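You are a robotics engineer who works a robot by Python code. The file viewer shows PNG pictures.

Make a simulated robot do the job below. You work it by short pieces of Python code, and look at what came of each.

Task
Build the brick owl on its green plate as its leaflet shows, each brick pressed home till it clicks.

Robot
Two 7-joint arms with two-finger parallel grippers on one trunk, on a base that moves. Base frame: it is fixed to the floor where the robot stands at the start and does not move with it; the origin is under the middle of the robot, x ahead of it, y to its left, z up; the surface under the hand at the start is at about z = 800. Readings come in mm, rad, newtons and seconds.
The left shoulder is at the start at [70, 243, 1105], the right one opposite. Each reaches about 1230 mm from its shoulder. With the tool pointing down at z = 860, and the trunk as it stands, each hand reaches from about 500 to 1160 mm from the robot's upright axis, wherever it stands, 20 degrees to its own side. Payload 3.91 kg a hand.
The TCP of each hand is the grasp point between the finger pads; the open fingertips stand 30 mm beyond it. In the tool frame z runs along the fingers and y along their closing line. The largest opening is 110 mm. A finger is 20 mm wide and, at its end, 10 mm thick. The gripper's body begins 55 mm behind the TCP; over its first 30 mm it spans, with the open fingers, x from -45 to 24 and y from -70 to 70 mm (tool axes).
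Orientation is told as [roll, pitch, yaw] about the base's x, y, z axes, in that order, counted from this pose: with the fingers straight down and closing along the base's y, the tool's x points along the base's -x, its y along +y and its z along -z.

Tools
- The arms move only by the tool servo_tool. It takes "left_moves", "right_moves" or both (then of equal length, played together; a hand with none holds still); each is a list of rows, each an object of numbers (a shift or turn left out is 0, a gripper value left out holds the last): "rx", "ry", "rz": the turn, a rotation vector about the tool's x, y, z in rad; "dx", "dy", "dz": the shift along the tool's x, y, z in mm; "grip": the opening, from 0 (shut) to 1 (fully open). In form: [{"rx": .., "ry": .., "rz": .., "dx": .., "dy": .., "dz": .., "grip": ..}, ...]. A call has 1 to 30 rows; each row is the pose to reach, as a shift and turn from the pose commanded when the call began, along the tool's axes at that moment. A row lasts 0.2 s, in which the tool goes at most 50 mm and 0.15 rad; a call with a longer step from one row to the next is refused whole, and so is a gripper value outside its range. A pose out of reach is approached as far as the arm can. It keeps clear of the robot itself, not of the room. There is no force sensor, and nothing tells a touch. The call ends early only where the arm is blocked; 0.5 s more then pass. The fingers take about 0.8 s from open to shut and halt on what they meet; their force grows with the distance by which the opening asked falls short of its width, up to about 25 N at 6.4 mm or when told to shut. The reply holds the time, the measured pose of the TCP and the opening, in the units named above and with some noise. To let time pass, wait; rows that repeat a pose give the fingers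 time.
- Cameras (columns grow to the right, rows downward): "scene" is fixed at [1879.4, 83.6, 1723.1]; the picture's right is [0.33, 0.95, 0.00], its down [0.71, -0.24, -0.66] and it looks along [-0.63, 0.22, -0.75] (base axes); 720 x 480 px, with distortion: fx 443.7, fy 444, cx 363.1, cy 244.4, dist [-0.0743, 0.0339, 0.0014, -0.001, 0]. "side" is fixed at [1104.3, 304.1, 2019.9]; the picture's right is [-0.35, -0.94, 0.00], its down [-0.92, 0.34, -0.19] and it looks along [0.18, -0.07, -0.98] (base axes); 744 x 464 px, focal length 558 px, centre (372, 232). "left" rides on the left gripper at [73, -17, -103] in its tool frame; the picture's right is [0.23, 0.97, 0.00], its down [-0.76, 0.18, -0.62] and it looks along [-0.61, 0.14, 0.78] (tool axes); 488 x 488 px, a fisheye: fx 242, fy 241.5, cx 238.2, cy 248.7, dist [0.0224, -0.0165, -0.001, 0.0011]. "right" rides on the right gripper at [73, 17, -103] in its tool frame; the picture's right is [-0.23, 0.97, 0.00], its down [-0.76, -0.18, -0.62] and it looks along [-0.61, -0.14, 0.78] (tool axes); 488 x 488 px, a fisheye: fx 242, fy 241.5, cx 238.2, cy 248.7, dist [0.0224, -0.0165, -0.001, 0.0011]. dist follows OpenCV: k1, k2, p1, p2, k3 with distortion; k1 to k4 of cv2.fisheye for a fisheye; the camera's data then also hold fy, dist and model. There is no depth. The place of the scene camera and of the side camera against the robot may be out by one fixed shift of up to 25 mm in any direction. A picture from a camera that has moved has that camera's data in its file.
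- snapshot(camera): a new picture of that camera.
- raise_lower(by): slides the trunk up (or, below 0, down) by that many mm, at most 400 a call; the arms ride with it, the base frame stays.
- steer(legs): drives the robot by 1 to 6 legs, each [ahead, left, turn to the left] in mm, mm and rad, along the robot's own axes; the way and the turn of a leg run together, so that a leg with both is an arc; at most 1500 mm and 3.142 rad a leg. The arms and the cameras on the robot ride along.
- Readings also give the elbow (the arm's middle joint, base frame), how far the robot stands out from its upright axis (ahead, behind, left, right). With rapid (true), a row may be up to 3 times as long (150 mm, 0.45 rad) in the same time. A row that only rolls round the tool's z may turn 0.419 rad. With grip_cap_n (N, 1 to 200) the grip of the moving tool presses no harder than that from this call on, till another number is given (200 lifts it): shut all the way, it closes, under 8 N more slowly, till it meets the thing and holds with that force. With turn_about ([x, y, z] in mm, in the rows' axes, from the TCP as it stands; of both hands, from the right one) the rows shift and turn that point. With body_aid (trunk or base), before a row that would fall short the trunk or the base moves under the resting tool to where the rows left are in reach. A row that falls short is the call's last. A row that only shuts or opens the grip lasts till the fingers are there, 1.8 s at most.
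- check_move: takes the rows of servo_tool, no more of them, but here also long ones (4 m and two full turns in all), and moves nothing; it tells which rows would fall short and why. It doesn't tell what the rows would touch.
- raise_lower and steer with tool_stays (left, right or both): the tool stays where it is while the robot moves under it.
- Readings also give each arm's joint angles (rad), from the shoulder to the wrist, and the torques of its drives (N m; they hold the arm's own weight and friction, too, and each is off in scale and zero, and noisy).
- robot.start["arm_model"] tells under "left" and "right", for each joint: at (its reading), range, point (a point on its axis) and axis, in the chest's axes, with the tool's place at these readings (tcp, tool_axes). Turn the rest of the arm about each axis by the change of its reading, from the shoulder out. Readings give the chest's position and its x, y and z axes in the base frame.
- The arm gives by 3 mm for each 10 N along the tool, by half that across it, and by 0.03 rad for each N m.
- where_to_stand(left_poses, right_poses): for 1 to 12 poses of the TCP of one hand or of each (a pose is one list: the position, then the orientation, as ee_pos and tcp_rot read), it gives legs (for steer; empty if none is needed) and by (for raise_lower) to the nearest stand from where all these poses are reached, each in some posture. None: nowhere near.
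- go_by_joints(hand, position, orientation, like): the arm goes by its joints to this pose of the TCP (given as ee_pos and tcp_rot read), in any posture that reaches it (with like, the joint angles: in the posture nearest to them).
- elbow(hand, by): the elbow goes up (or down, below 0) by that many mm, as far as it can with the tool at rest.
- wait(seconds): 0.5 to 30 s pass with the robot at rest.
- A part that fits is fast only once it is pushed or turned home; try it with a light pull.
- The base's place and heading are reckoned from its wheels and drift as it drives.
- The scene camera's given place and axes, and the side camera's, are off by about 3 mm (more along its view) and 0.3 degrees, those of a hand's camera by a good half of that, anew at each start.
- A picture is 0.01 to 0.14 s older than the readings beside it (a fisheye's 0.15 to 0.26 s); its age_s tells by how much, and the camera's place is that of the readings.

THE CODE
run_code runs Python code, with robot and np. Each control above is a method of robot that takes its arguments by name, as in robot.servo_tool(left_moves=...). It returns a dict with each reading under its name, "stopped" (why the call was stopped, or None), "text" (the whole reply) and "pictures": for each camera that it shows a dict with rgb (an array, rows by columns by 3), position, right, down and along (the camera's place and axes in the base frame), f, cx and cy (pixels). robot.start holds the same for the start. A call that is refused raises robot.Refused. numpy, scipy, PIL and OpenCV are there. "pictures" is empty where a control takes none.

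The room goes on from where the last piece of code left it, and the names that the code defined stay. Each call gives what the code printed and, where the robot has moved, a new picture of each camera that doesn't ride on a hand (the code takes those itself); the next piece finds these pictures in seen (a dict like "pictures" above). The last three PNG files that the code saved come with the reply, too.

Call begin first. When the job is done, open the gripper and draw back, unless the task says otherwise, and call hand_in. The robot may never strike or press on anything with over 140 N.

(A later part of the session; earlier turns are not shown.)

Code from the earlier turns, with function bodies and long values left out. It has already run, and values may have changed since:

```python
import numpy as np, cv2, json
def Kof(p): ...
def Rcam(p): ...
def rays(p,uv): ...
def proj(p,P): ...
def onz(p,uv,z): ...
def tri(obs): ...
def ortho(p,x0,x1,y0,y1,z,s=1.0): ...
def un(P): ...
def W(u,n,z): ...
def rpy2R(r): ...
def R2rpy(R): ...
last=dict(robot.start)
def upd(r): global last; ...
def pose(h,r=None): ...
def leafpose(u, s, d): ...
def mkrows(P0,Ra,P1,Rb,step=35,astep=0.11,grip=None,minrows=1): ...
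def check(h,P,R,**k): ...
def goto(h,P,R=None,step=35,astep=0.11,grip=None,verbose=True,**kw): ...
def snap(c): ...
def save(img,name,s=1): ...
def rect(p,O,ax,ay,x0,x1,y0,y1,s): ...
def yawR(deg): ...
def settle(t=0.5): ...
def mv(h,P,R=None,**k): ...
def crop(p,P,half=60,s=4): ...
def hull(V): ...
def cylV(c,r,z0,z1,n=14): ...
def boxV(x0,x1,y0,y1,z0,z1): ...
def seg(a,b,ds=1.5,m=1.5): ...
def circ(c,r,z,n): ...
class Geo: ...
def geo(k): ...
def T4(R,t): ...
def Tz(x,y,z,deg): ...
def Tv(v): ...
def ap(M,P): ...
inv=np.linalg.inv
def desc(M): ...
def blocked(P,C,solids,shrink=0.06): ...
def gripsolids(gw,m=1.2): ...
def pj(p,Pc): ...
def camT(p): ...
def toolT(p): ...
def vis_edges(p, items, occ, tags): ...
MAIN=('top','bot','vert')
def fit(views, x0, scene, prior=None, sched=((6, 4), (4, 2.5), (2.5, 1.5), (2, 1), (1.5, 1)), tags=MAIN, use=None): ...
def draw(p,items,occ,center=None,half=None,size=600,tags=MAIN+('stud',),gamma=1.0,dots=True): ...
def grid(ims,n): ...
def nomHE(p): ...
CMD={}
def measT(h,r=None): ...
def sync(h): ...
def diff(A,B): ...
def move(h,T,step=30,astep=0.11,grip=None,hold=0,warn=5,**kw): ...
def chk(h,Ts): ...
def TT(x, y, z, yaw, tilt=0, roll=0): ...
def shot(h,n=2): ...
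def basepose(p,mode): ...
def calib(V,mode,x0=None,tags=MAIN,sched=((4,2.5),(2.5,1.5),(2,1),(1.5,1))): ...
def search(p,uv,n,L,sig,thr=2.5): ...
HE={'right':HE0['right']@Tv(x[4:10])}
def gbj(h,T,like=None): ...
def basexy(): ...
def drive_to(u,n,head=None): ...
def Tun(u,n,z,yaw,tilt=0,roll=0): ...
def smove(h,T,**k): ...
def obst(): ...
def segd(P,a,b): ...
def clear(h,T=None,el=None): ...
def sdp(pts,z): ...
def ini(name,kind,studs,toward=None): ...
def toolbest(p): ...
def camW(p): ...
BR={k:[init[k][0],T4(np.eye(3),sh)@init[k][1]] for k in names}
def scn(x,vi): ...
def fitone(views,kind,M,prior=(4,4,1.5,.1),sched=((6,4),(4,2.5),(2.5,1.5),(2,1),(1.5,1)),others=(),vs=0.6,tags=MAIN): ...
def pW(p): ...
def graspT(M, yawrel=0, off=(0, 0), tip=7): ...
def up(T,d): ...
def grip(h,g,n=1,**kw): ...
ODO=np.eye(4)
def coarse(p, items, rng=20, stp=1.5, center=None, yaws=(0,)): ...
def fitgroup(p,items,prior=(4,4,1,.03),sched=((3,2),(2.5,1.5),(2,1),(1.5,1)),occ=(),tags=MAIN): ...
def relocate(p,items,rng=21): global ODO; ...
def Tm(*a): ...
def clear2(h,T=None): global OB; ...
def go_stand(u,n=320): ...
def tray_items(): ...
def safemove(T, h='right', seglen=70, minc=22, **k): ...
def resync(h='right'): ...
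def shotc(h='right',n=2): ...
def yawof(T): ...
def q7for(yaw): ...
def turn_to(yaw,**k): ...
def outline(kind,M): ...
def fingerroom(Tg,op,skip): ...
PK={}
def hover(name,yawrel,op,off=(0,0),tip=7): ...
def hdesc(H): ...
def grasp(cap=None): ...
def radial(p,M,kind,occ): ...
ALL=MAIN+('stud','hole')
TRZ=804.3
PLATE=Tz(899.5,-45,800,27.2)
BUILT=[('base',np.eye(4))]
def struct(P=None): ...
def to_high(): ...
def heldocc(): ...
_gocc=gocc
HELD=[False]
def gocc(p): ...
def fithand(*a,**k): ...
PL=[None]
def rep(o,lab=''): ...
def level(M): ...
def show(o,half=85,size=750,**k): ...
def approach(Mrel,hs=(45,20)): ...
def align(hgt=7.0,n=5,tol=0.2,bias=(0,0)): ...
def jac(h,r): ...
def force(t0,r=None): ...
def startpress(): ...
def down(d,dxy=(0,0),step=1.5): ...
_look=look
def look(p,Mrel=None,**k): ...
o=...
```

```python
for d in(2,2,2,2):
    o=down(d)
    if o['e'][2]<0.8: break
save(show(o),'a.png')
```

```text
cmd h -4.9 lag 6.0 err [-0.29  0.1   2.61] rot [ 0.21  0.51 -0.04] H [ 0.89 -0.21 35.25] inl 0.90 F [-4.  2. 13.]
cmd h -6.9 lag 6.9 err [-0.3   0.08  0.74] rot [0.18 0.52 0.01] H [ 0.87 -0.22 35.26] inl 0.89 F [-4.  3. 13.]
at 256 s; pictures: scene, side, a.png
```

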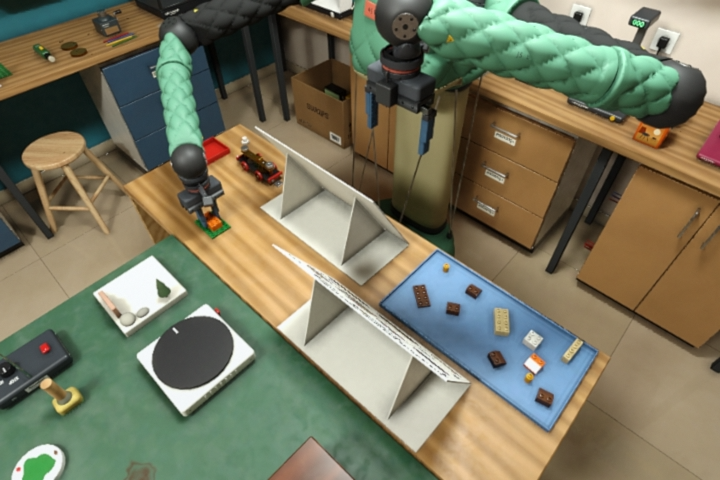

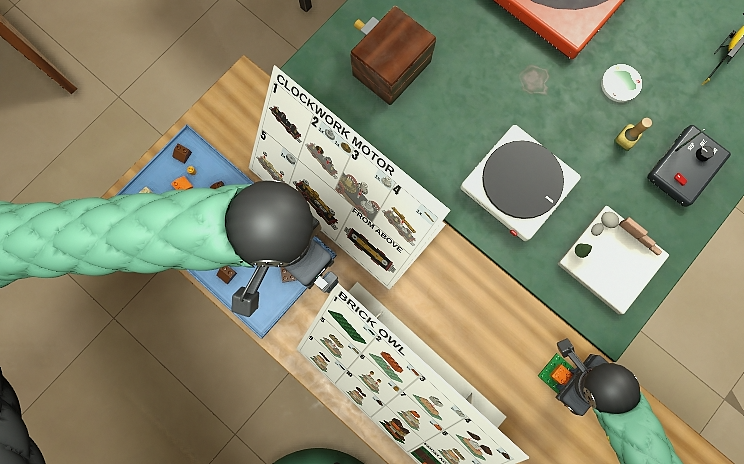

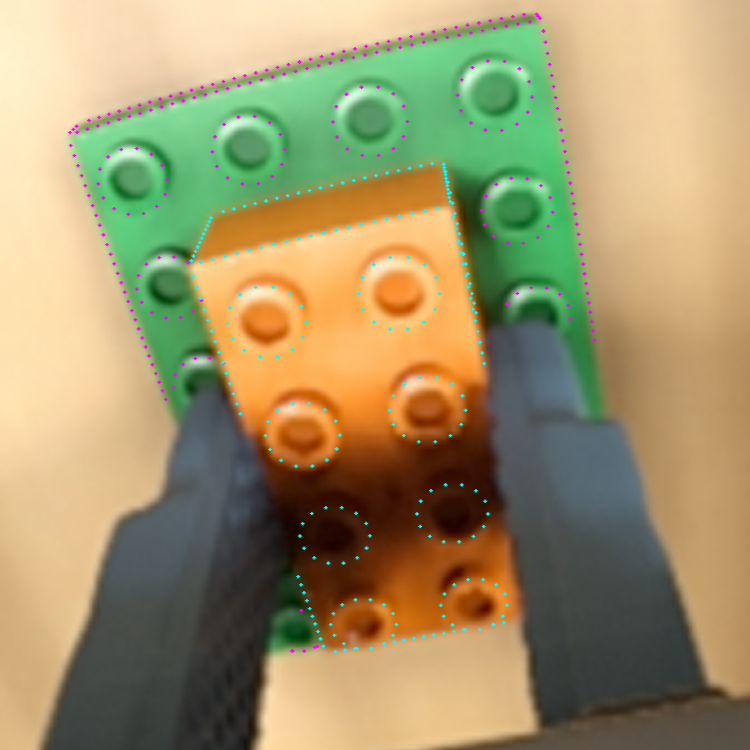

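```python
for d in(1.5,1.5,1.5): o=down(d)
```

```text
cmd h -8.4 lag 6.5 err [-0.2  -0.03 -0.05] rot [0.02 0.52 0.06] H [ 0.94 -0.12 35.1 ] inl 0.91 F [-4.  3. 15.]
cmd h -9.9 lag 8.0 err [-0.18 -0.05 -0.05] rot [-0.07  0.52  0.08] H [ 0.97 -0.08 35.07] inl 0.90 F [-2.  3. 13.]
cmd h -11.4 lag 9.5 err [-0.13 -0.1  -0.  ] rot [-0.2   0.47  0.11] H [ 1.   -0.04 35.03] inl 0.91 F [-3.  2. 20.]
at 259 s; pictures: scene, side
```

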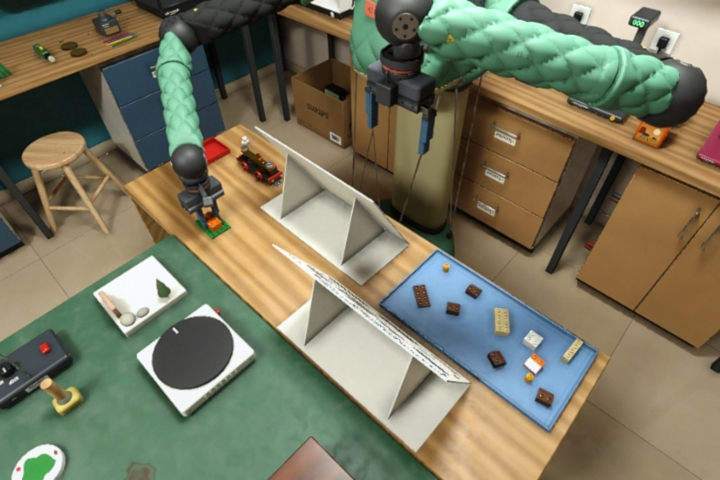

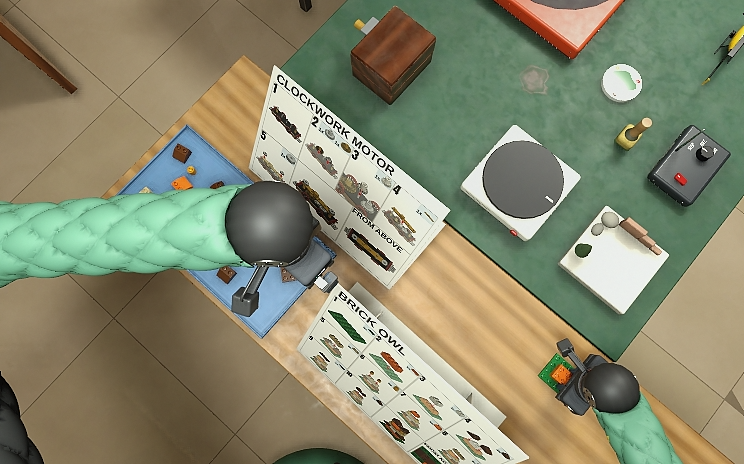

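```python
for d in(-7,-3.5,-1.5,-1.5):
    o=down(d,step=2); print('   plate',desc(toolbest(o['p'])@o['S']))
```

```text
cmd h -4.4 lag 2.5 err [-0.18 -0.08 -0.06] rot [-0.21  0.5   0.14] H [ 0.96 -0.03 35.07] inl 0.90 F [1. 0. 6.]
   plate [879.29 -47.64 800.16] rpy[0.02 0.01 25.46]
cmd h -0.9 lag -0.5 err [-0.12 -0.13 -0.02] rot [-0.29  0.34  0.13] H [ 1.02  0.01 35.01] inl 0.91 F [ 0.  1. -1.]
   plate [879.20 -46.79 800.05] rpy[0.02 -0.01 25.39]
cmd h 0.6 lag -0.3 err [-0.26 -0.04 -0.06] rot [-0.14  0.55  0.15] H [ 0.86 -0.08 35.17] inl 0.91 F [0. 1. 1.]
   plate [879.01 -46.70 802.06] rpy[0.03 -0.01 25.40]
cmd h 2.1 lag 0.7 err [-0.21 -0.04 -0.04] rot [-0.08  0.49  0.13] H [ 0.92 -0.08 35.12] inl 0.91 F [ 0.  0. -0.]
   plate [879.53 -47.05 803.81] rpy[0.02 -0.01 25.43]
at 264 s; pictures: scene, side
```

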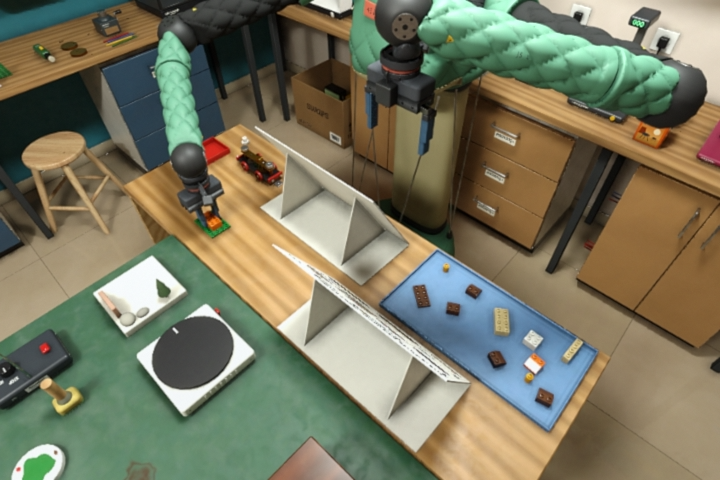

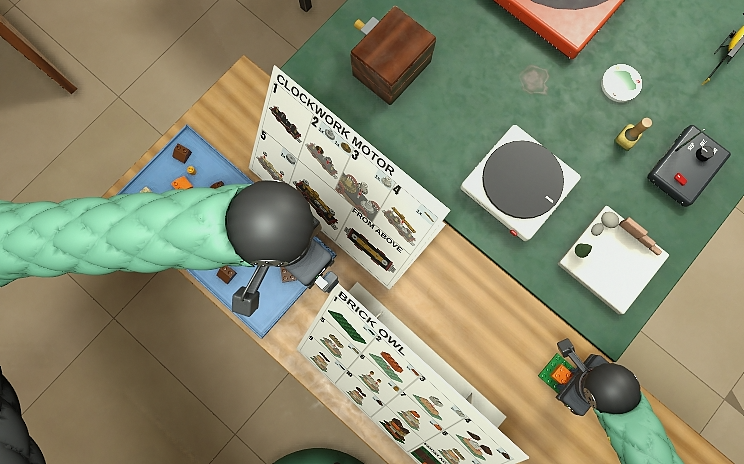

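```python
def fitstruct(p,rng=6):
    it=struct(PL[0]); D=coarse(p,it,rng,1.0) if rng else np.eye(4); PL[0]=D@PL[0]
    o=_look(p,held=False); PL[0]=level(o['Tb']@o['S']); return o
def checkpart(p,i=-1,o=None):
    # pose of one built part against the rest, in one picture
    o=o or _look(p,held=False); A=inv(HE['right'])@o['S']; k,M=BUILT[i]; i=i%len(BUILT)
    def scn(x,vi):
        A2=Tv(np.r_[x[:3],0,0,0])@A@Tz(0,0,0,np.degrees(x[3]))
        return [(geo(k2),A2@(M2 if j!=i else T4(np.eye(3),x[4:7])@M2)) for j,(k2,M2) in enumerate(BUILT)],_gocc(p)
    x,inf=fit([p],np.zeros(7),scn,prior=[2,2,2,.01,.15,.15,3],sched=((3,2),(2,1.2),(1.5,1)),tags=ALL)
    print('part',k,'off',x[4:7],'inl %.2f'%inf['inl']); return scn(x,0)
def release(op,lift=45):
    grip('right',op/110); settle(); HELD[0]=False
    BUILT.append((PK['kind'],PK['Mrel'].copy())); PK.pop('H')
    move('right',up(CMD['right'],18),step=6); safemove(up(CMD['right'],lift-18),step=15)
    p=shotc(); o=fitstruct(p); print('plate',desc(PL[0]),'inl %.2f'%o['inf']['inl']); S=checkpart(p,-1,o)
    return draw(p,*S,size=750,gamma=.75,tags=MAIN)
shift=ODO[:3,:3]@np.array([22,22,0.])
move('right',up(CMD['right'],3),step=3)
move('right',T4(np.eye(3),shift)@CMD['right'],step=8); PLATE=T4(np.eye(3),[22,22,0])@PLATE; PL[0]=T4(np.eye(3),shift)@PL[0]; PL[0][2,3]=800
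move('right',up(CMD['right'],-6.6),step=2); settle(); print(diff(CMD['right'],measT('right')))
save(release(46),'a.png')
print(desc(inv(ODO)@PL[0]),desc(PLATE))
```

```text
(array([ 1.27, -0.47,  1.13]), array([-0.,  0.,  0.]))
plate [901.50 -25.91 801.67] rpy[0.00 0.00 25.42] inl 0.90
part b24 off [-0.02  0.02 -0.07] inl 0.89
[920.77 -24.28 801.67] rpy[0.00 0.00 27.09] [921.50 -23.00 800.00] rpy[0.00 0.00 27.20]
at 271 s; pictures: scene, side, a.png
```

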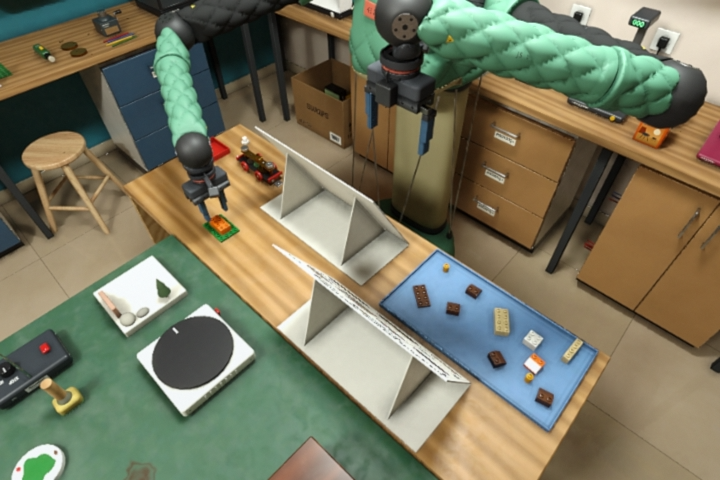

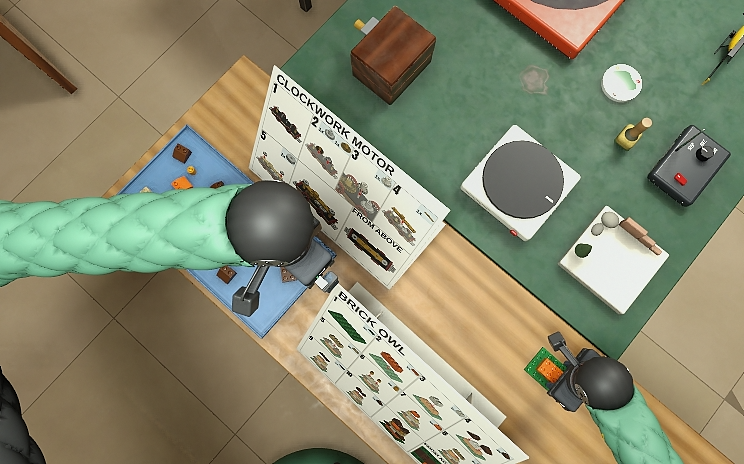

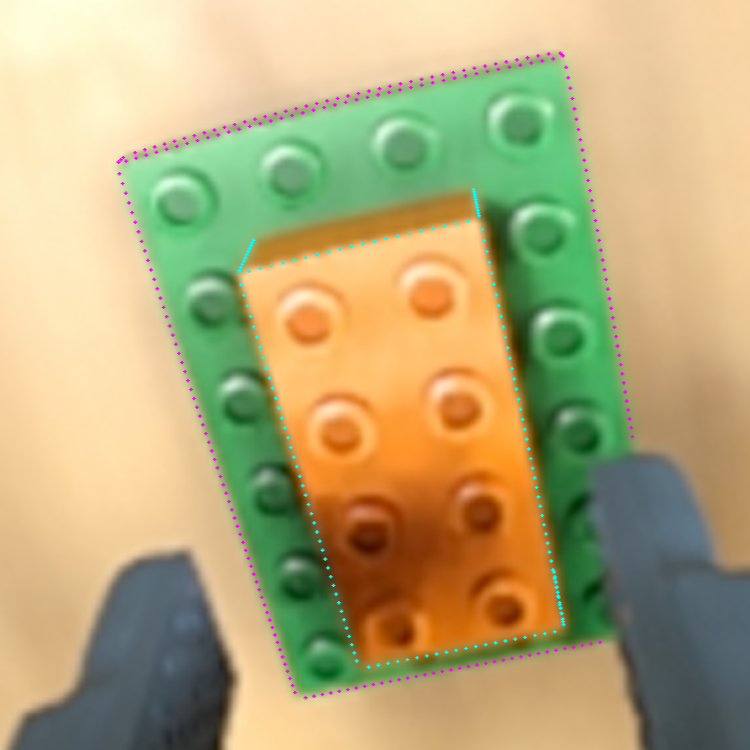

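```python
blocked.__defaults__=(0.15,)
for k in BR: BR[k][1][2,3]=TRZ
def commit_plate():
    global PLATE
    M=inv(ODO)@PL[0]; M[2,3]=800; PLATE=M
commit_plate()
def hover(name,yawrel,op,off=(0,0),tip=7):
    kind,M=BR[name]; M=ODO@M; M[2,3]=TRZ
    Tg=graspT(M,yawrel,off,tip)
    print('q7',q7for(yawof(Tg)),'room',fingerroom(Tg,op,name))
    A=CMD['right'].copy(); A[:2,3]=Tg[:2,3]; A[2,3]=max(A[2,3],960); safemove(A); turn_to(yawof(Tg))
    print(safemove(up(Tg,45),grip=op/110,step=25))
    p=shotc(); D=coarse(p,[(kind,M)],6,1.0,yaws=(0,) if kind=='round' else (-3,0,3))
    oth=[(k,ODO@Mo) for n_,(k,Mo) in BR.items() if n_!=name and np.linalg.norm((ODO@Mo)[:3,3]-M[:3,3])<70]
    M2,inf,S=fitone([p],kind,D@M,prior=(3,3,.5,.1 if kind!='round' else 1e-4),sched=((3,2),(2.5,1.5),(2,1),(1.5,1)),others=oth,tags=ALL)
    print('hover fit',desc(M2),'moved',M2[:3,3]-M[:3,3],'inl %.2f'%inf['inl'])
    M2[2,3]=TRZ; BR[name][1]=inv(ODO)@M2
    PK.clear(); PK.update(name=name,kind=kind,yawrel=yawrel,op=op,off=off,tip=tip,oth=oth)
    print('room',fingerroom(graspT(M2,yawrel,off,tip),op,name))
    return draw(p,*S[0],half=75,size=600,gamma=.75)
def grasp(cap=None):
    name,kind=PK['name'],PK['kind']; M=ODO@BR[name][1]; Tg=graspT(M,PK['yawrel'],PK['off'],PK['tip'])
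    top=geo(kind).h+4.5-PK['tip']+3
    safemove(up(Tg,top),step=10); p=shotc()
    M2,inf,S=fitone([p],kind,M,prior=(2,2,.5,.05 if kind!='round' else 1e-4),sched=((3,2),(2,1),(1.5,1)),others=PK['oth'],tags=ALL)
    print('pre fit moved',M2[:3,3]-M[:3,3],'inl %.2f'%inf['inl']); im0=draw(p,*S[0],half=65,size=700,gamma=.75)
    if np.linalg.norm(M2[:2,3]-M[:2,3])>2.5 or inf['inl']<0.55: save(im0,'a.png'); raise RuntimeError('brick not where expected')
    M2[2,3]=TRZ; Tg=graspT(M2,PK['yawrel'],PK['off'],PK['tip'])
    safemove(Tg,step=6); p=shotc(); print('at grasp',diff(CMD['right'],measT('right'))[0])
    H0=inv(Tg)@M2; rz=1e-4 if kind=='round' else .02
    H1,inf,S=fithand([p],kind,H0,prior=(1.5,1.5,.8,.002,.002,rz),tags=ALL); print('open  ',hdesc(H1),'inl %.2f'%inf['inl'])
    if np.linalg.norm(H1[:2,3]-H0[:2,3])>2.5 or inf['inl']<0.5: save(draw(p,*S,half=65,size=700,gamma=.75),'a.png'); raise RuntimeError('brick not where expected')
    grip('right',0,**({} if cap is None else dict(grip_cap_n=cap))); settle(); print('width',last['right_grip_width'])
    safemove(up(Tg,8),step=4); safemove(up(Tg,60),step=20); p=shotc(n=3); PK['pic']=p
    H1[1,3]=H0[1,3]
    H2,inf,S=fithand([p],kind,H1,prior=(1.5,1,.6,.004,.01,rz),tags=ALL); print('lifted',hdesc(H2),'inl %.2f'%inf['inl'],'width',p['gw'])
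    PK['H']=H2; PK['H1']=H1; PK['H0']=H0
    if p['gw']>10: BR.pop(name); HELD[0]=True
    return np.hstack([im0,draw(p,*S,half=65,size=700,gamma=.75)])
def to_tray(u=1790,n=350):
    to_high(); go_stand(u,n); resync()
    A=Tm(1540,-290,1230,0); A[:3,:3]=CMD['right'][:3,:3]; safemove(A); turn_to(-90)
    print(safemove(Tm(1540,-290,1010,-90),grip=0.8))
    p=shotc(); inf,S=relocate(p,tray_items(),27)
    if inf['inl']<0.6: save(draw(p,*S,size=900,tags=MAIN),'a.png'); raise RuntimeError('tray not found')
    return draw(p,*S,size=600,tags=MAIN)
im=to_tray()
for yr in(0,90): print(yr,fingerroom(graspT(ODO@BR['white'][1],yr),46,'white'))
save(np.hstack([im,hover('white',0,46)]),'a.png')
```

```text
base [1793.76  326.71] -64.46
{'fore': 166, 'wrist': 164, 'body': 145, 'cam': 258, 'fing': 141}
relocate: shift [-7.35 11.79 -0.  ] dz -0.6 yaw 0.40 inl 0.85
0 {'beak': np.float64(10.1), 'rim': np.float64(41.1)}
90 {'rim': np.float64(63.4)}
q7 (np.float64(-64.9378565432686), np.float64(-0.38162059413221927)) room {'beak': np.float64(10.1), 'rim': np.float64(41.1)}
{'fore': 142, 'wrist': 174, 'body': 136, 'cam': 226, 'fing': 134}
hover fit [1532.62 591.99 804.02] rpy[0.00 0.00 -156.71] moved [ 0.62 -0.34 -0.28] inl 0.82
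room {'beak': np.float64(9.7), 'rim': np.float64(41.7)}
at 300 s; pictures: scene, side, a.png
```

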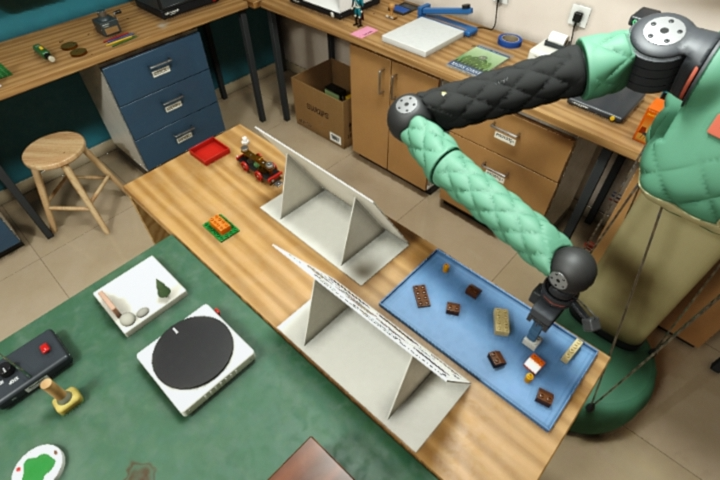

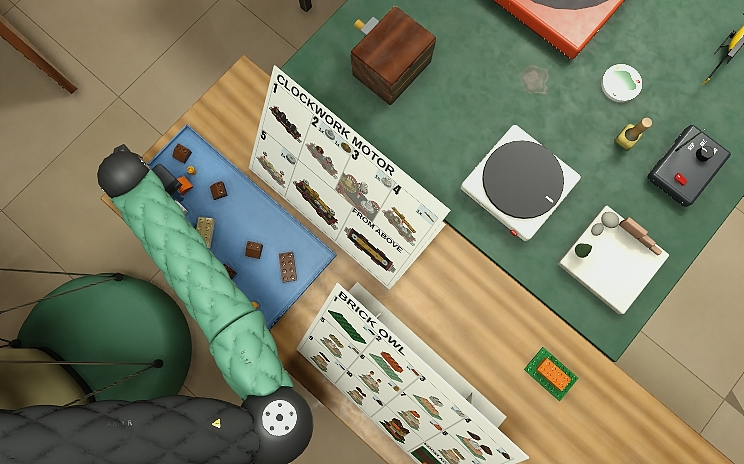

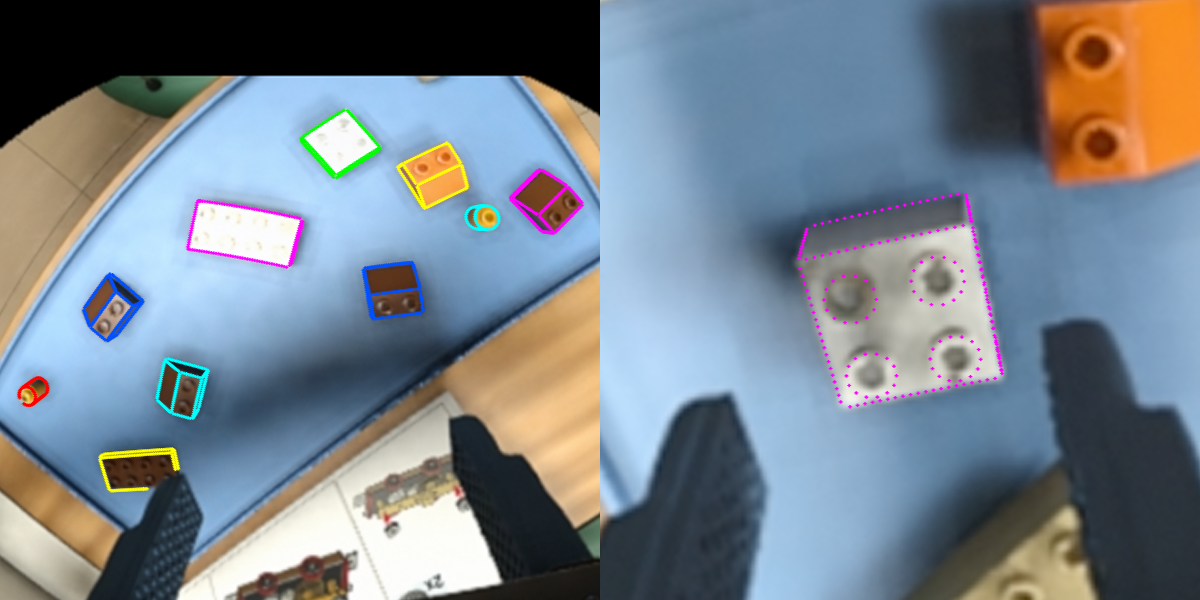

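```python
im0=grasp(); save(im0,'a.png')
def to_plate(yaw=-152.8,back=45):
    to_high(); go_stand(860,320); resync()
    top=max([M[2,3]+geo(k).h for k,M in BUILT])
    c=ODO@PLATE; yw=yaw+np.degrees(np.arctan2(ODO[1,0],ODO[0,0]))
    T=TT(c[0,3],c[1,3],800+top+135,yw)@T4(np.eye(3),[-back,0,0])
    A=up(T,1200-T[2,3]); A[:3,:3]=CMD['right'][:3,:3]; safemove(A); turn_to(yw)
    print(safemove(T),'q',last['right_joint angles'],'elbow',un(last['right_elbow']))
    p=shotc(); inf,S=relocate(p,struct(),27); PL[0]=ODO@PLATE
    if inf['inl']<0.6: save(draw(p,*S,size=900,tags=MAIN),'a.png'); raise RuntimeError('plate not found')
    return draw(p,*S,size=750,tags=MAIN)
def symm(Mrel,n):
    # the one of n equal turns of the part that needs the least turn of the hand
    c=[Mrel@Tz(0,0,0,360/n*i) for i in range(n)]
    return min(c,key=lambda M:abs((yawof(PL[0]@M@inv(PK['H']))-yawof(CMD['right'])+180)%360-180))
im=to_plate()
o=approach(symm(Tz(0,0,6.4+19.2,0),4)); save(np.hstack([im,show(o)]),'b.png')
```

```text
pre fit moved [-0.1   0.42 -0.43] inl 0.75
at grasp [-0.11  0.89  0.1 ]
open   pos [ 0.02 -0.5  37.09] rot(deg, tool axes) [ 0.01 -0.    0.38] inl 0.72
width 30.5
lifted pos [-0.4  -0.45 36.93] rot(deg, tool axes) [ 0.03 -0.28 -0.08] inl 0.78 width 30.5
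base [844.75 331.7 ] -62.05
{'fore': 140, 'wrist': 128, 'body': 92, 'cam': 154, 'fing': 165} q [1.381, 0.632, -1.555, 1.754, -1.744, 1.499, -0.414] elbow [[ 305.68 -181.58 1197.9 ]]
relocate: shift [-21.28  -5.33   0.  ] dz -0.1 yaw -1.37 inl 0.96
h45 err(plate axes) [ 0.33 -1.22 44.77] rot [ 0.02  0.45 -0.09] | H [-0.05 -0.21 36.55] | inl 0.90 plate [877.2  -22.68 800.54]
h20 err(plate axes) [ 0.26  0.29 19.61] rot [-0.17  0.41 -0.21] | H [ 0.14 -0.1  36.17] | inl 0.89 plate [878.05 -22.91 800.93]
at 330 s; pictures: scene, side, a.png, b.png
```

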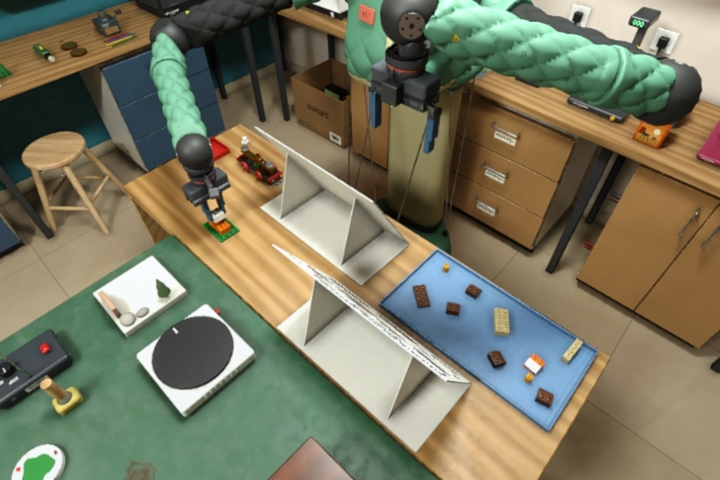

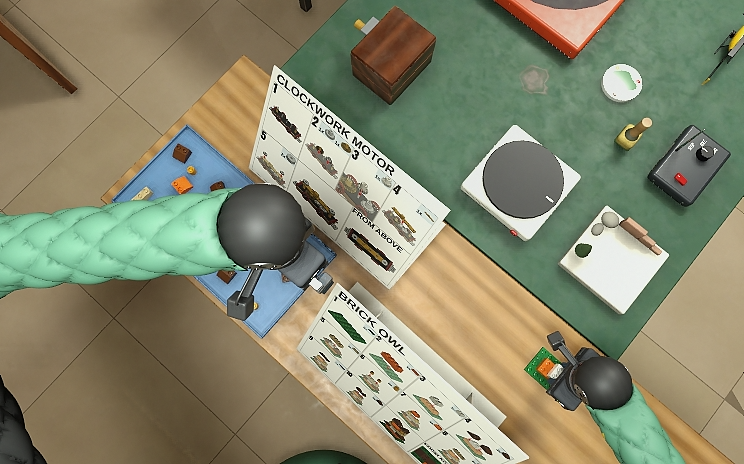

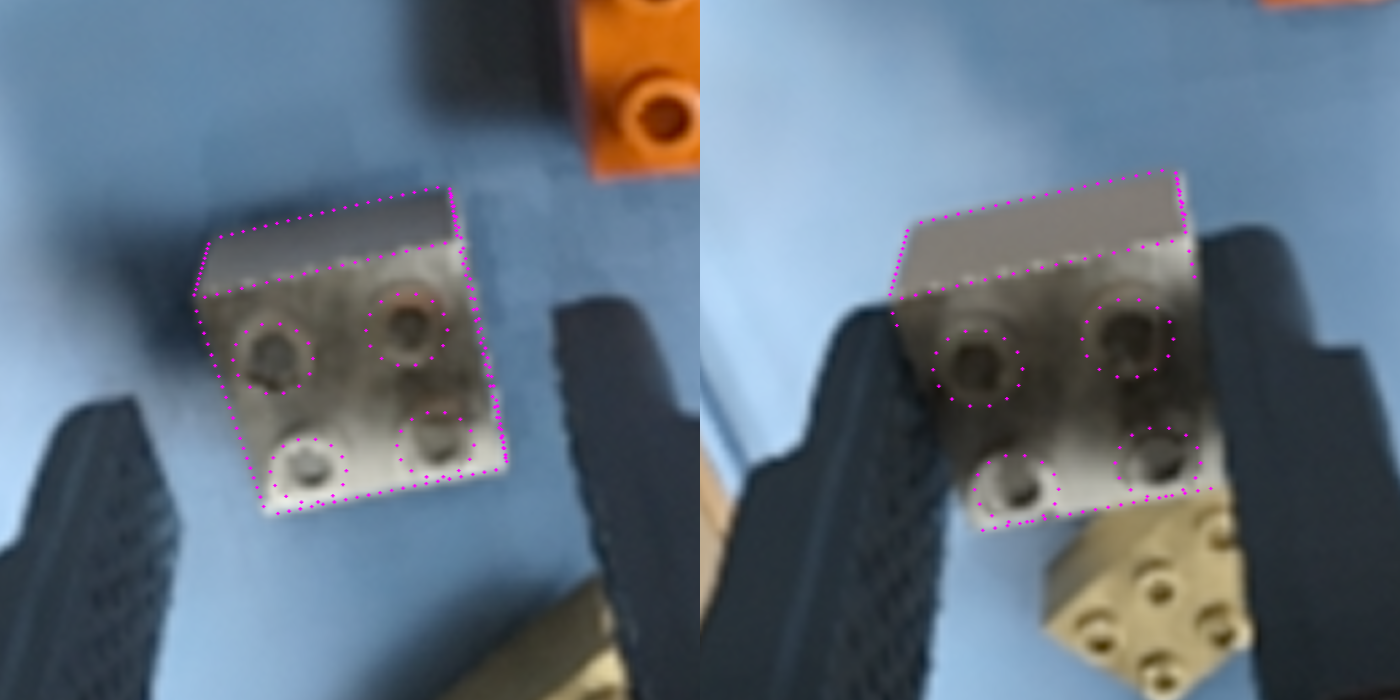

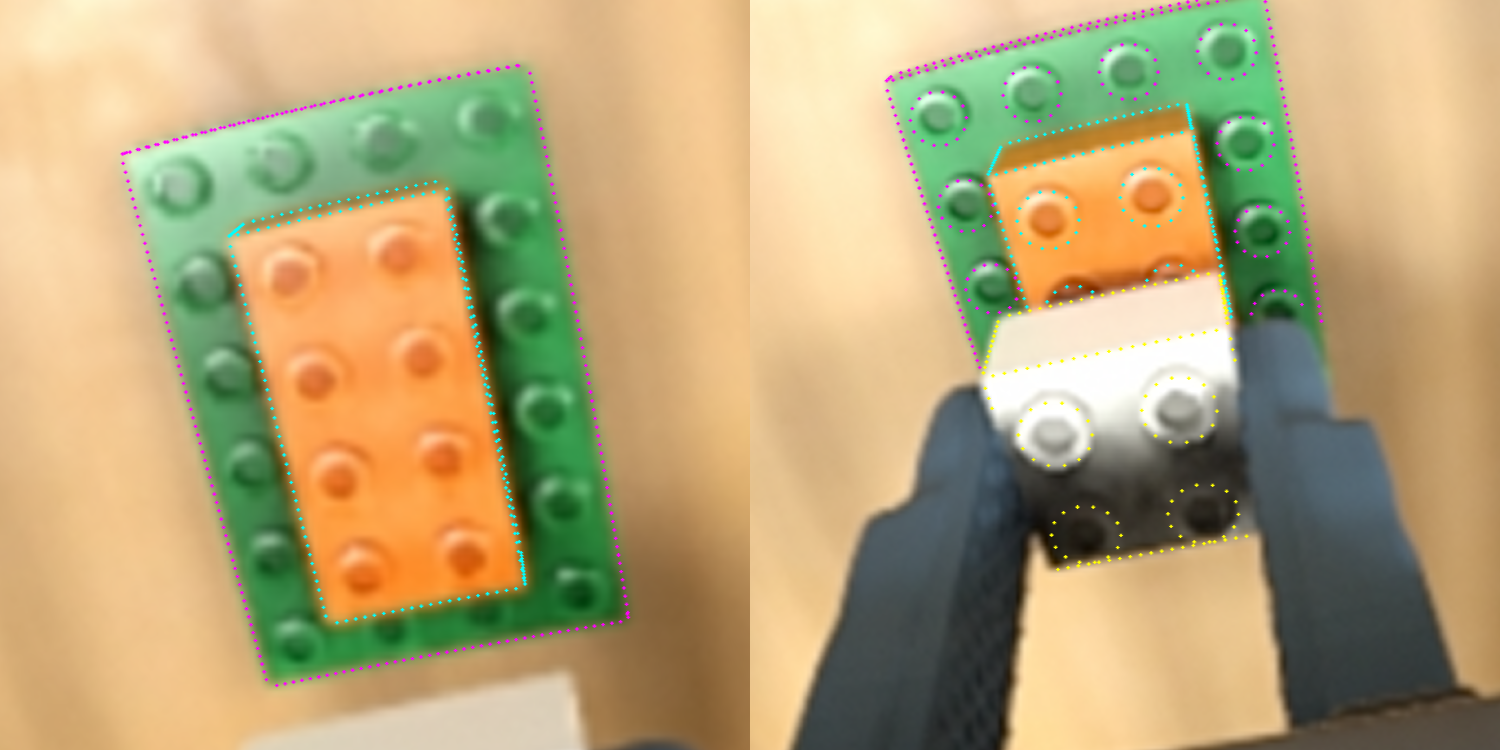

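```python
def down(d,dxy=(0,0),step=1.5,dyaw=0,hp=None):
    c=(CMD['right']@PK['H'])[:3,3]
    T=Tz(*(c+PL[0][:3,:3]@np.r_[dxy,-d]),dyaw)@T4(np.eye(3),-c)@CMD['right']; PK['d']+=d
    move('right',T,step=step,warn=30)
    p=shot('right'); lag=measT('right')[2,3]-CMD['right'][2,3]
    o=look(p,PK['Mrel'],hprior=hp or PK.get('hp',(.5,.3,.5,.004,.012,.006))); PK['H']=o['H']; PK['o']=o; PL[0]=level(o['Tb']@o['S']); o['lag']=lag
    o['hc']=PK['e0'][2]-PK['d']
    print('d %.1f'%d,np.array(dxy,float),'| cmd h %.1f lag %.1f'%(o['hc'],lag),'err',o['e'],'rot',o['er'],'H',o['H'][:3,3],'inl %.2f'%o['inf']['inl'],'Fz %.0f'%force(PK['t0'])[2])
    if o['inf']['inl']<0.6: save(show(o),'a.png'); raise RuntimeError('bad fit')
    return o
def engage(h0=5.8,tol=0.33,bias=(0,0),n=22):
    o=align(h0,n=1); startpress(); o['lag']=0; o['hc']=o['e'][2]
    for i in range(n):
        e=o['e'][:2]-bias; h=o['e'][2]; L=np.hypot(*e); load=h-o['hc']; yw=0 if PK['kind']=='round' else o['er'][2]
        if L>tol and not(h<3.3 and L<0.7):
            d=-e*0.7; d*=min(1,(0.5 if L<1.2 else 1.0)/np.linalg.norm(d))
            dz=-(load-0.4) if (load>1.2 and h<4.9) else (min(0.6,h-5.0) if h>5.3 else 0)
            o=down(dz,d,dyaw=-0.7*yw if abs(yw)>0.4 else 0)
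        elif load>2.2: return True
        else: o=down(0.7 if h>3.6 else 1.2,dyaw=-0.7*yw if (abs(yw)>0.5 and h>4.5) else 0)
    return False
def presshome(maxload=11,extra=2):
    o=PK['o']; hs=[]
    while o['e'][2]-o['hc']<maxload:
        o=down(1.6); hs.append(o['e'][2])
        if len(hs)>extra and hs[-1]<0.9 and max(hs[-extra-1:])-min(hs[-extra-1:])<0.3 and o['e'][2]-o['hc']>7: return True
    return o['e'][2]<0.7
ok=engage(); print(ok)
if ok: print('home',presshome())
save(show(PK['o']),'a.png')
```

```text
align err(plate axes) [0.97 0.03 6.46] rot [ 0.06  0.55 -0.22] | H [ 0.21 -0.06 35.61] | inl 0.92 plate [877.36 -22.61 800.16]
d 0.6 [-0.5  -0.02] | cmd h 5.9 lag -0.1 err [-0.5  -0.07  5.38] rot [ 0.06  0.54 -0.27] H [ 0.05 -0.13 36.07] inl 0.92 Fz -2
d 0.4 [0.35 0.05] | cmd h 5.5 lag -0.2 err [-0.17 -0.33  5.36] rot [ 0.08  0.9  -0.28] H [ 0.05 -0.12 35.84] inl 0.91 Fz -2
d 0.4 [0.12 0.23] | cmd h 5.1 lag 0.1 err [-0.16 -0.35  5.45] rot [ 0.1   0.89 -0.28] H [ 0.07 -0.12 35.76] inl 0.91 Fz -1
d 0.4 [0.11 0.25] | cmd h 4.7 lag -0.5 err [ 0.89 -0.03  5.62] rot [ 0.14  1.33 -0.21] H [ 0.19 -0.01 35.14] inl 0.89 Fz -0
d 0.6 [-0.5   0.01] | cmd h 4.1 lag 0.3 err [-0.23 -0.19  5.17] rot [ 0.08  1.18 -0.22] H [ 0.26 -0.01 35.14] inl 0.92 Fz -1
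d 0.7 [0. 0.] | cmd h 3.4 lag 0.5 err [-0.08 -0.13  4.84] rot [ 0.08  1.52 -0.24] H [ 0.33  0.06 34.75] inl 0.91 Fz 1
d 0.7 [0. 0.] | cmd h 2.7 lag 0.9 err [ 0.   -0.17  4.75] rot [ 0.07  1.58 -0.18] H [ 0.41  0.09 34.48] inl 0.91 Fz 3
d 0.7 [0. 0.] | cmd h 2.0 lag 1.6 err [ 0.08 -0.21  4.97] rot [ 0.07  1.74 -0.15] H [ 0.49  0.12 34.3 ] inl 0.91 Fz 2
True
d 1.6 [0. 0.] | cmd h 0.4 lag 3.8 err [ 0.13 -0.26  4.91] rot [ 0.11  1.89 -0.13] H [ 0.55  0.16 34.13] inl 0.90 Fz 3
d 1.6 [0. 0.] | cmd h -1.2 lag 2.9 err [ 0.11 -0.25  4.05] rot [ 0.16  1.67 -0.09] H [ 0.54  0.15 34.17] inl 0.88 Fz 7
d 1.6 [0. 0.] | cmd h -2.8 lag 4.2 err [ 0.02 -0.15  2.59] rot [ 0.01  1.29 -0.24] H [ 0.49  0.12 34.55] inl 0.88 Fz 5
d 1.6 [0. 0.] | cmd h -4.4 lag 4.8 err [-0.11 -0.1   0.85] rot [-0.1   1.01 -0.22] H [ 0.39  0.07 34.93] inl 0.91 Fz 6
d 1.6 [0. 0.] | cmd h -6.0 lag 6.3 err [-0.21 -0.05  0.52] rot [-0.12  0.85 -0.22] H [ 0.29  0.03 35.25] inl 0.90 Fz 8
d 1.6 [0. 0.] | cmd h -7.6 lag 7.9 err [-0.24 -0.06  0.3 ] rot [-0.14  1.06 -0.28] H [ 0.26  0.04 35.42] inl 0.90 Fz 10
d 1.6 [0. 0.] | cmd h -9.2 lag 9.5 err [-0.29 -0.02  0.14] rot [-0.16  0.81 -0.24] H [ 0.19 -0.02 35.58] inl 0.91 Fz 16
d 1.6 [0. 0.] | cmd h -10.8 lag 11.0 err [-0.32 -0.02  0.01] rot [-0.07  0.71 -0.26] H [ 0.16 -0.04 35.69] inl 0.92 Fz 17
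home True
at 350 s; pictures: scene, side, a.png
```

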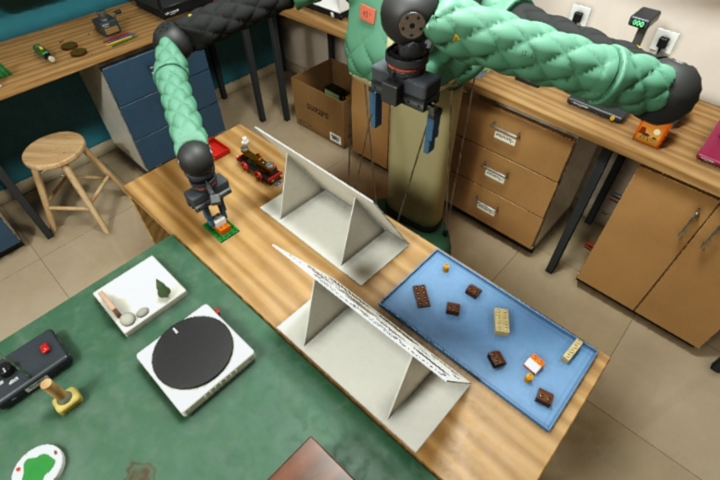

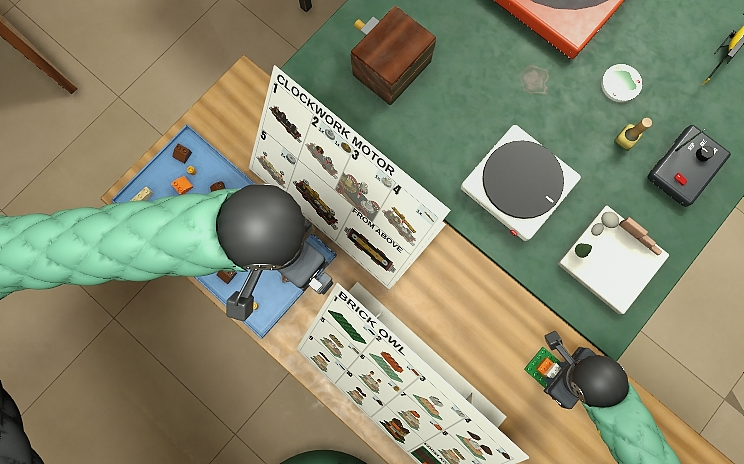

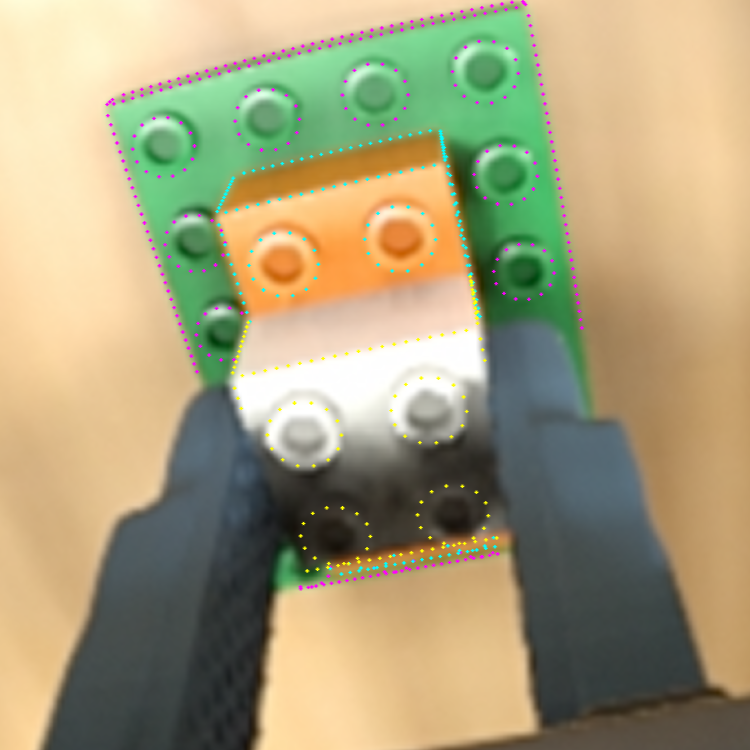

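```python
def unload(pull=True):
    o=PK['o']; load=measT('right')[2,3]-CMD['right'][2,3]
    o=down(-(load-0.3),step=2.5); z0=(toolbest(o['p'])@o['S'])[2,3]
    if pull:
        o=down(-3,step=1.5); z1=(toolbest(o['p'])@o['S'])[2,3]; print('pull: plate z %.1f -> %.1f, gap %.2f'%(z0,z1,o['e'][2]))
        o=down(3.3,step=1.5)
unload()
save(release(46),'a.png'); commit_plate()
```

```text
d -10.7 [0. 0.] | cmd h -0.1 lag 0.6 err [-0.05 -0.01 -0.04] rot [-0.09  0.09 -0.3 ] H [ 0.43  0.01 35.73] inl 0.91 Fz -0
d -3.0 [0. 0.] | cmd h 2.9 lag -1.1 err [-0.28  0.02 -0.16] rot [-0.15  0.26 -0.3 ] H [ 0.22 -0.02 35.84] inl 0.93 Fz -1
pull: plate z 800.9 -> 801.8, gap -0.16
d 3.3 [0. 0.] | cmd h -0.4 lag -0.2 err [-0.14  0.   -0.15] rot [-0.25  0.15 -0.3 ] H [ 0.34 -0.01 35.82] inl 0.92 Fz -1
plate [877.75 -23.23 801.07] rpy[0.00 0.00 24.60] inl 0.89
part b22 off [-0.04 -0.04  0.08] inl 0.89
at 358 s; pictures: scene, side, a.png
```

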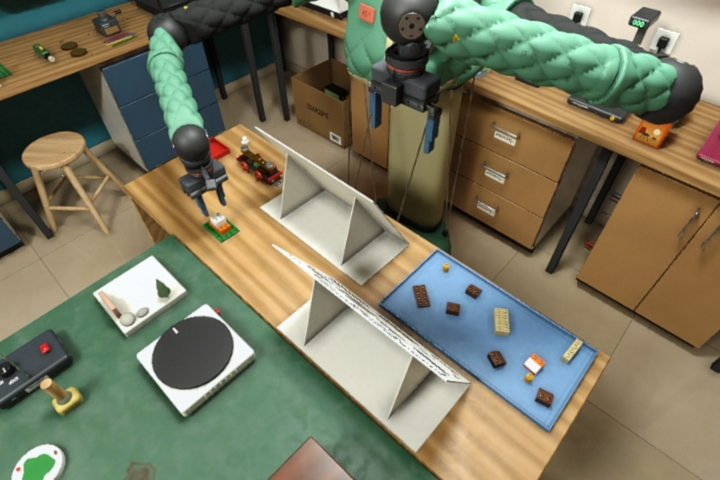

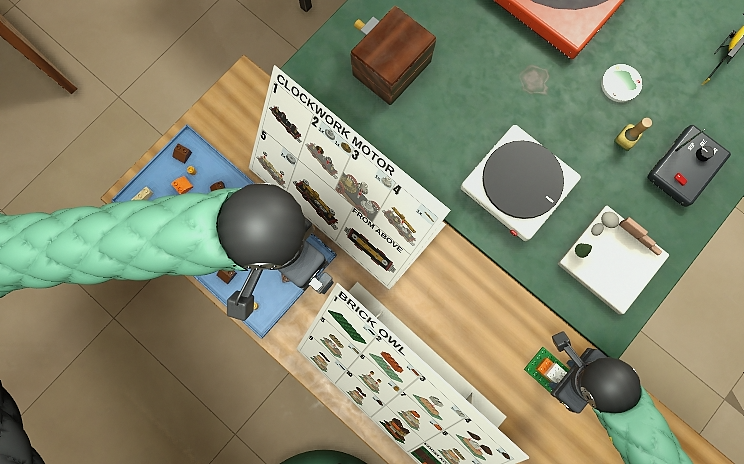

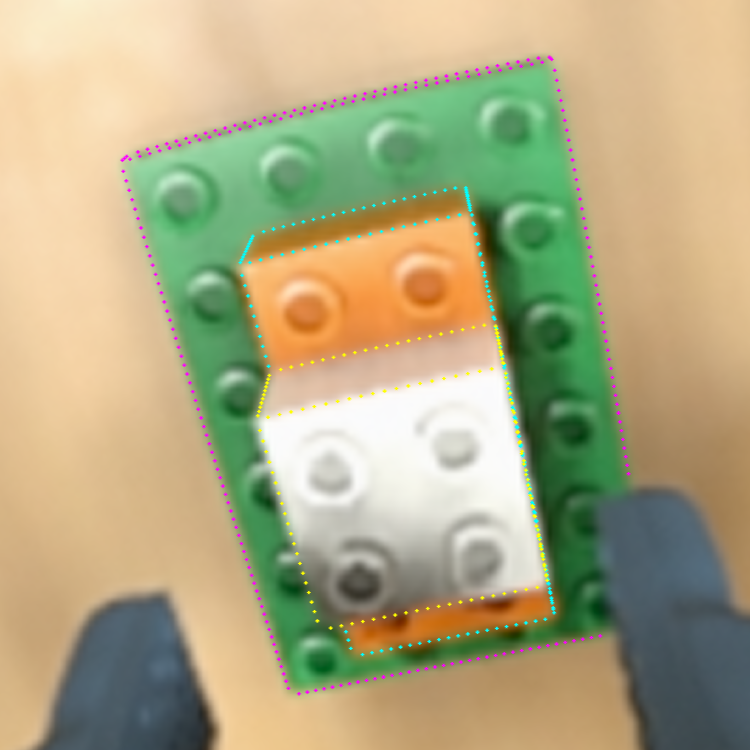

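```python
def coarse2(p,items,rng=42):
    D=coarse(p,items,rng,2.0,yaws=(-1.2,0.6)); it=[(k,D@M) for k,M in items]
    return coarse(p,it,3,1.0,yaws=(-1,-.5,0,.5,1))@D
def relocate(p,items,rng=42):
    global ODO
    it=[(k,ODO@M) for k,M in items]; D=coarse2(p,it,max(rng,40)); it=[(k,D@M) for k,M in it]
    D2,inf,S=fitgroup(p,it); D=D2@D; dz=D[2,3]; D[2,3]=0; c=np.mean([(ODO@M)[:3,3] for k,M in items],0)
    print('relocate: shift',ap(D,c)-c,'dz %.1f yaw %.2f inl %.2f'%(dz,np.degrees(np.arctan2(D[1,0],D[0,0])),inf['inl']))
    if inf['inl']>0.6: ODO=D@ODO
    return inf,S
def down(d,dxy=(0,0),step=1.5,dyaw=0,hp=None):
    c=(CMD['right']@PK['H'])[:3,3]
    T=Tz(*(c+PL[0][:3,:3]@np.r_[dxy,-d]),dyaw)@T4(np.eye(3),-c)@CMD['right']; PK['d']+=d
    move('right',T,step=step,warn=30)
    p=shot('right'); lag=measT('right')[2,3]-CMD['right'][2,3]
    o=look(p,PK['Mrel'],hprior=hp or PK.get('hp',(.5,.3,.4,.004,.01,.006))); PK['o']=o; PL[0]=level(o['Tb']@o['S']); o['lag']=lag
    o['hc']=PK['e0'][2]-PK['d']
    print('d %.1f'%d,np.array(dxy,float),'| cmd h %.1f lag %.1f'%(o['hc'],lag),'err',o['e'],'rot',o['er'],'H',o['H'][:3,3],'inl %.2f'%o['inf']['inl'],'Fz %.0f'%force(PK['t0'])[2])
    if o['inf']['inl']<0.6: save(show(o),'a.png'); raise RuntimeError('bad fit')
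    return o
def approach(Mrel,hs=(45,20),side=(0,0)):
    PK['Mrel']=Mrel; Hs=[]
    for hgt in hs:
        T=up(PL[0]@T4(np.eye(3),[side[0],side[1],0])@Mrel,hgt)@inv(PK['H']); safemove(T,step=15)
        p=shotc(); o=look(p,Mrel,hprior=(.7,.5,.5,.003,.005,.008)); rep(o,'h%d'%hgt)
        if o['inf']['inl']<0.6: save(show(o),'a.png'); raise RuntimeError('bad fit')
        PL[0]=level(o['Tb']@o['S']); Hs.append(o['H'])
    PK['H']=Hs[-1]; PK['o']=o
    return o
im=to_tray()
save(np.hstack([im,hover('slopeB',0,44,off=(4,0),tip=5)]),'a.png')
```

```text
base [1791.07  312.79] -65.78
{'fore': 159, 'wrist': 163, 'body': 143, 'cam': 256, 'fing': 139}
relocate: shift [-9.12 10.78 -0.  ] dz -1.8 yaw 0.04 inl 0.89
q7 (np.float64(-2.7557510307375424), np.float64(-1.4809030711484024)) room {'rim': np.float64(30.6)}
{'fore': 110, 'wrist': 84, 'body': 72, 'cam': 181, 'fing': 68}
hover fit [1522.88 482.29 804.32] rpy[0.00 0.00 -94.27] moved [0.19 0.59 0.02] inl 0.83
room {'rim': np.float64(31.5)}
at 384 s; pictures: scene, side, a.png
```

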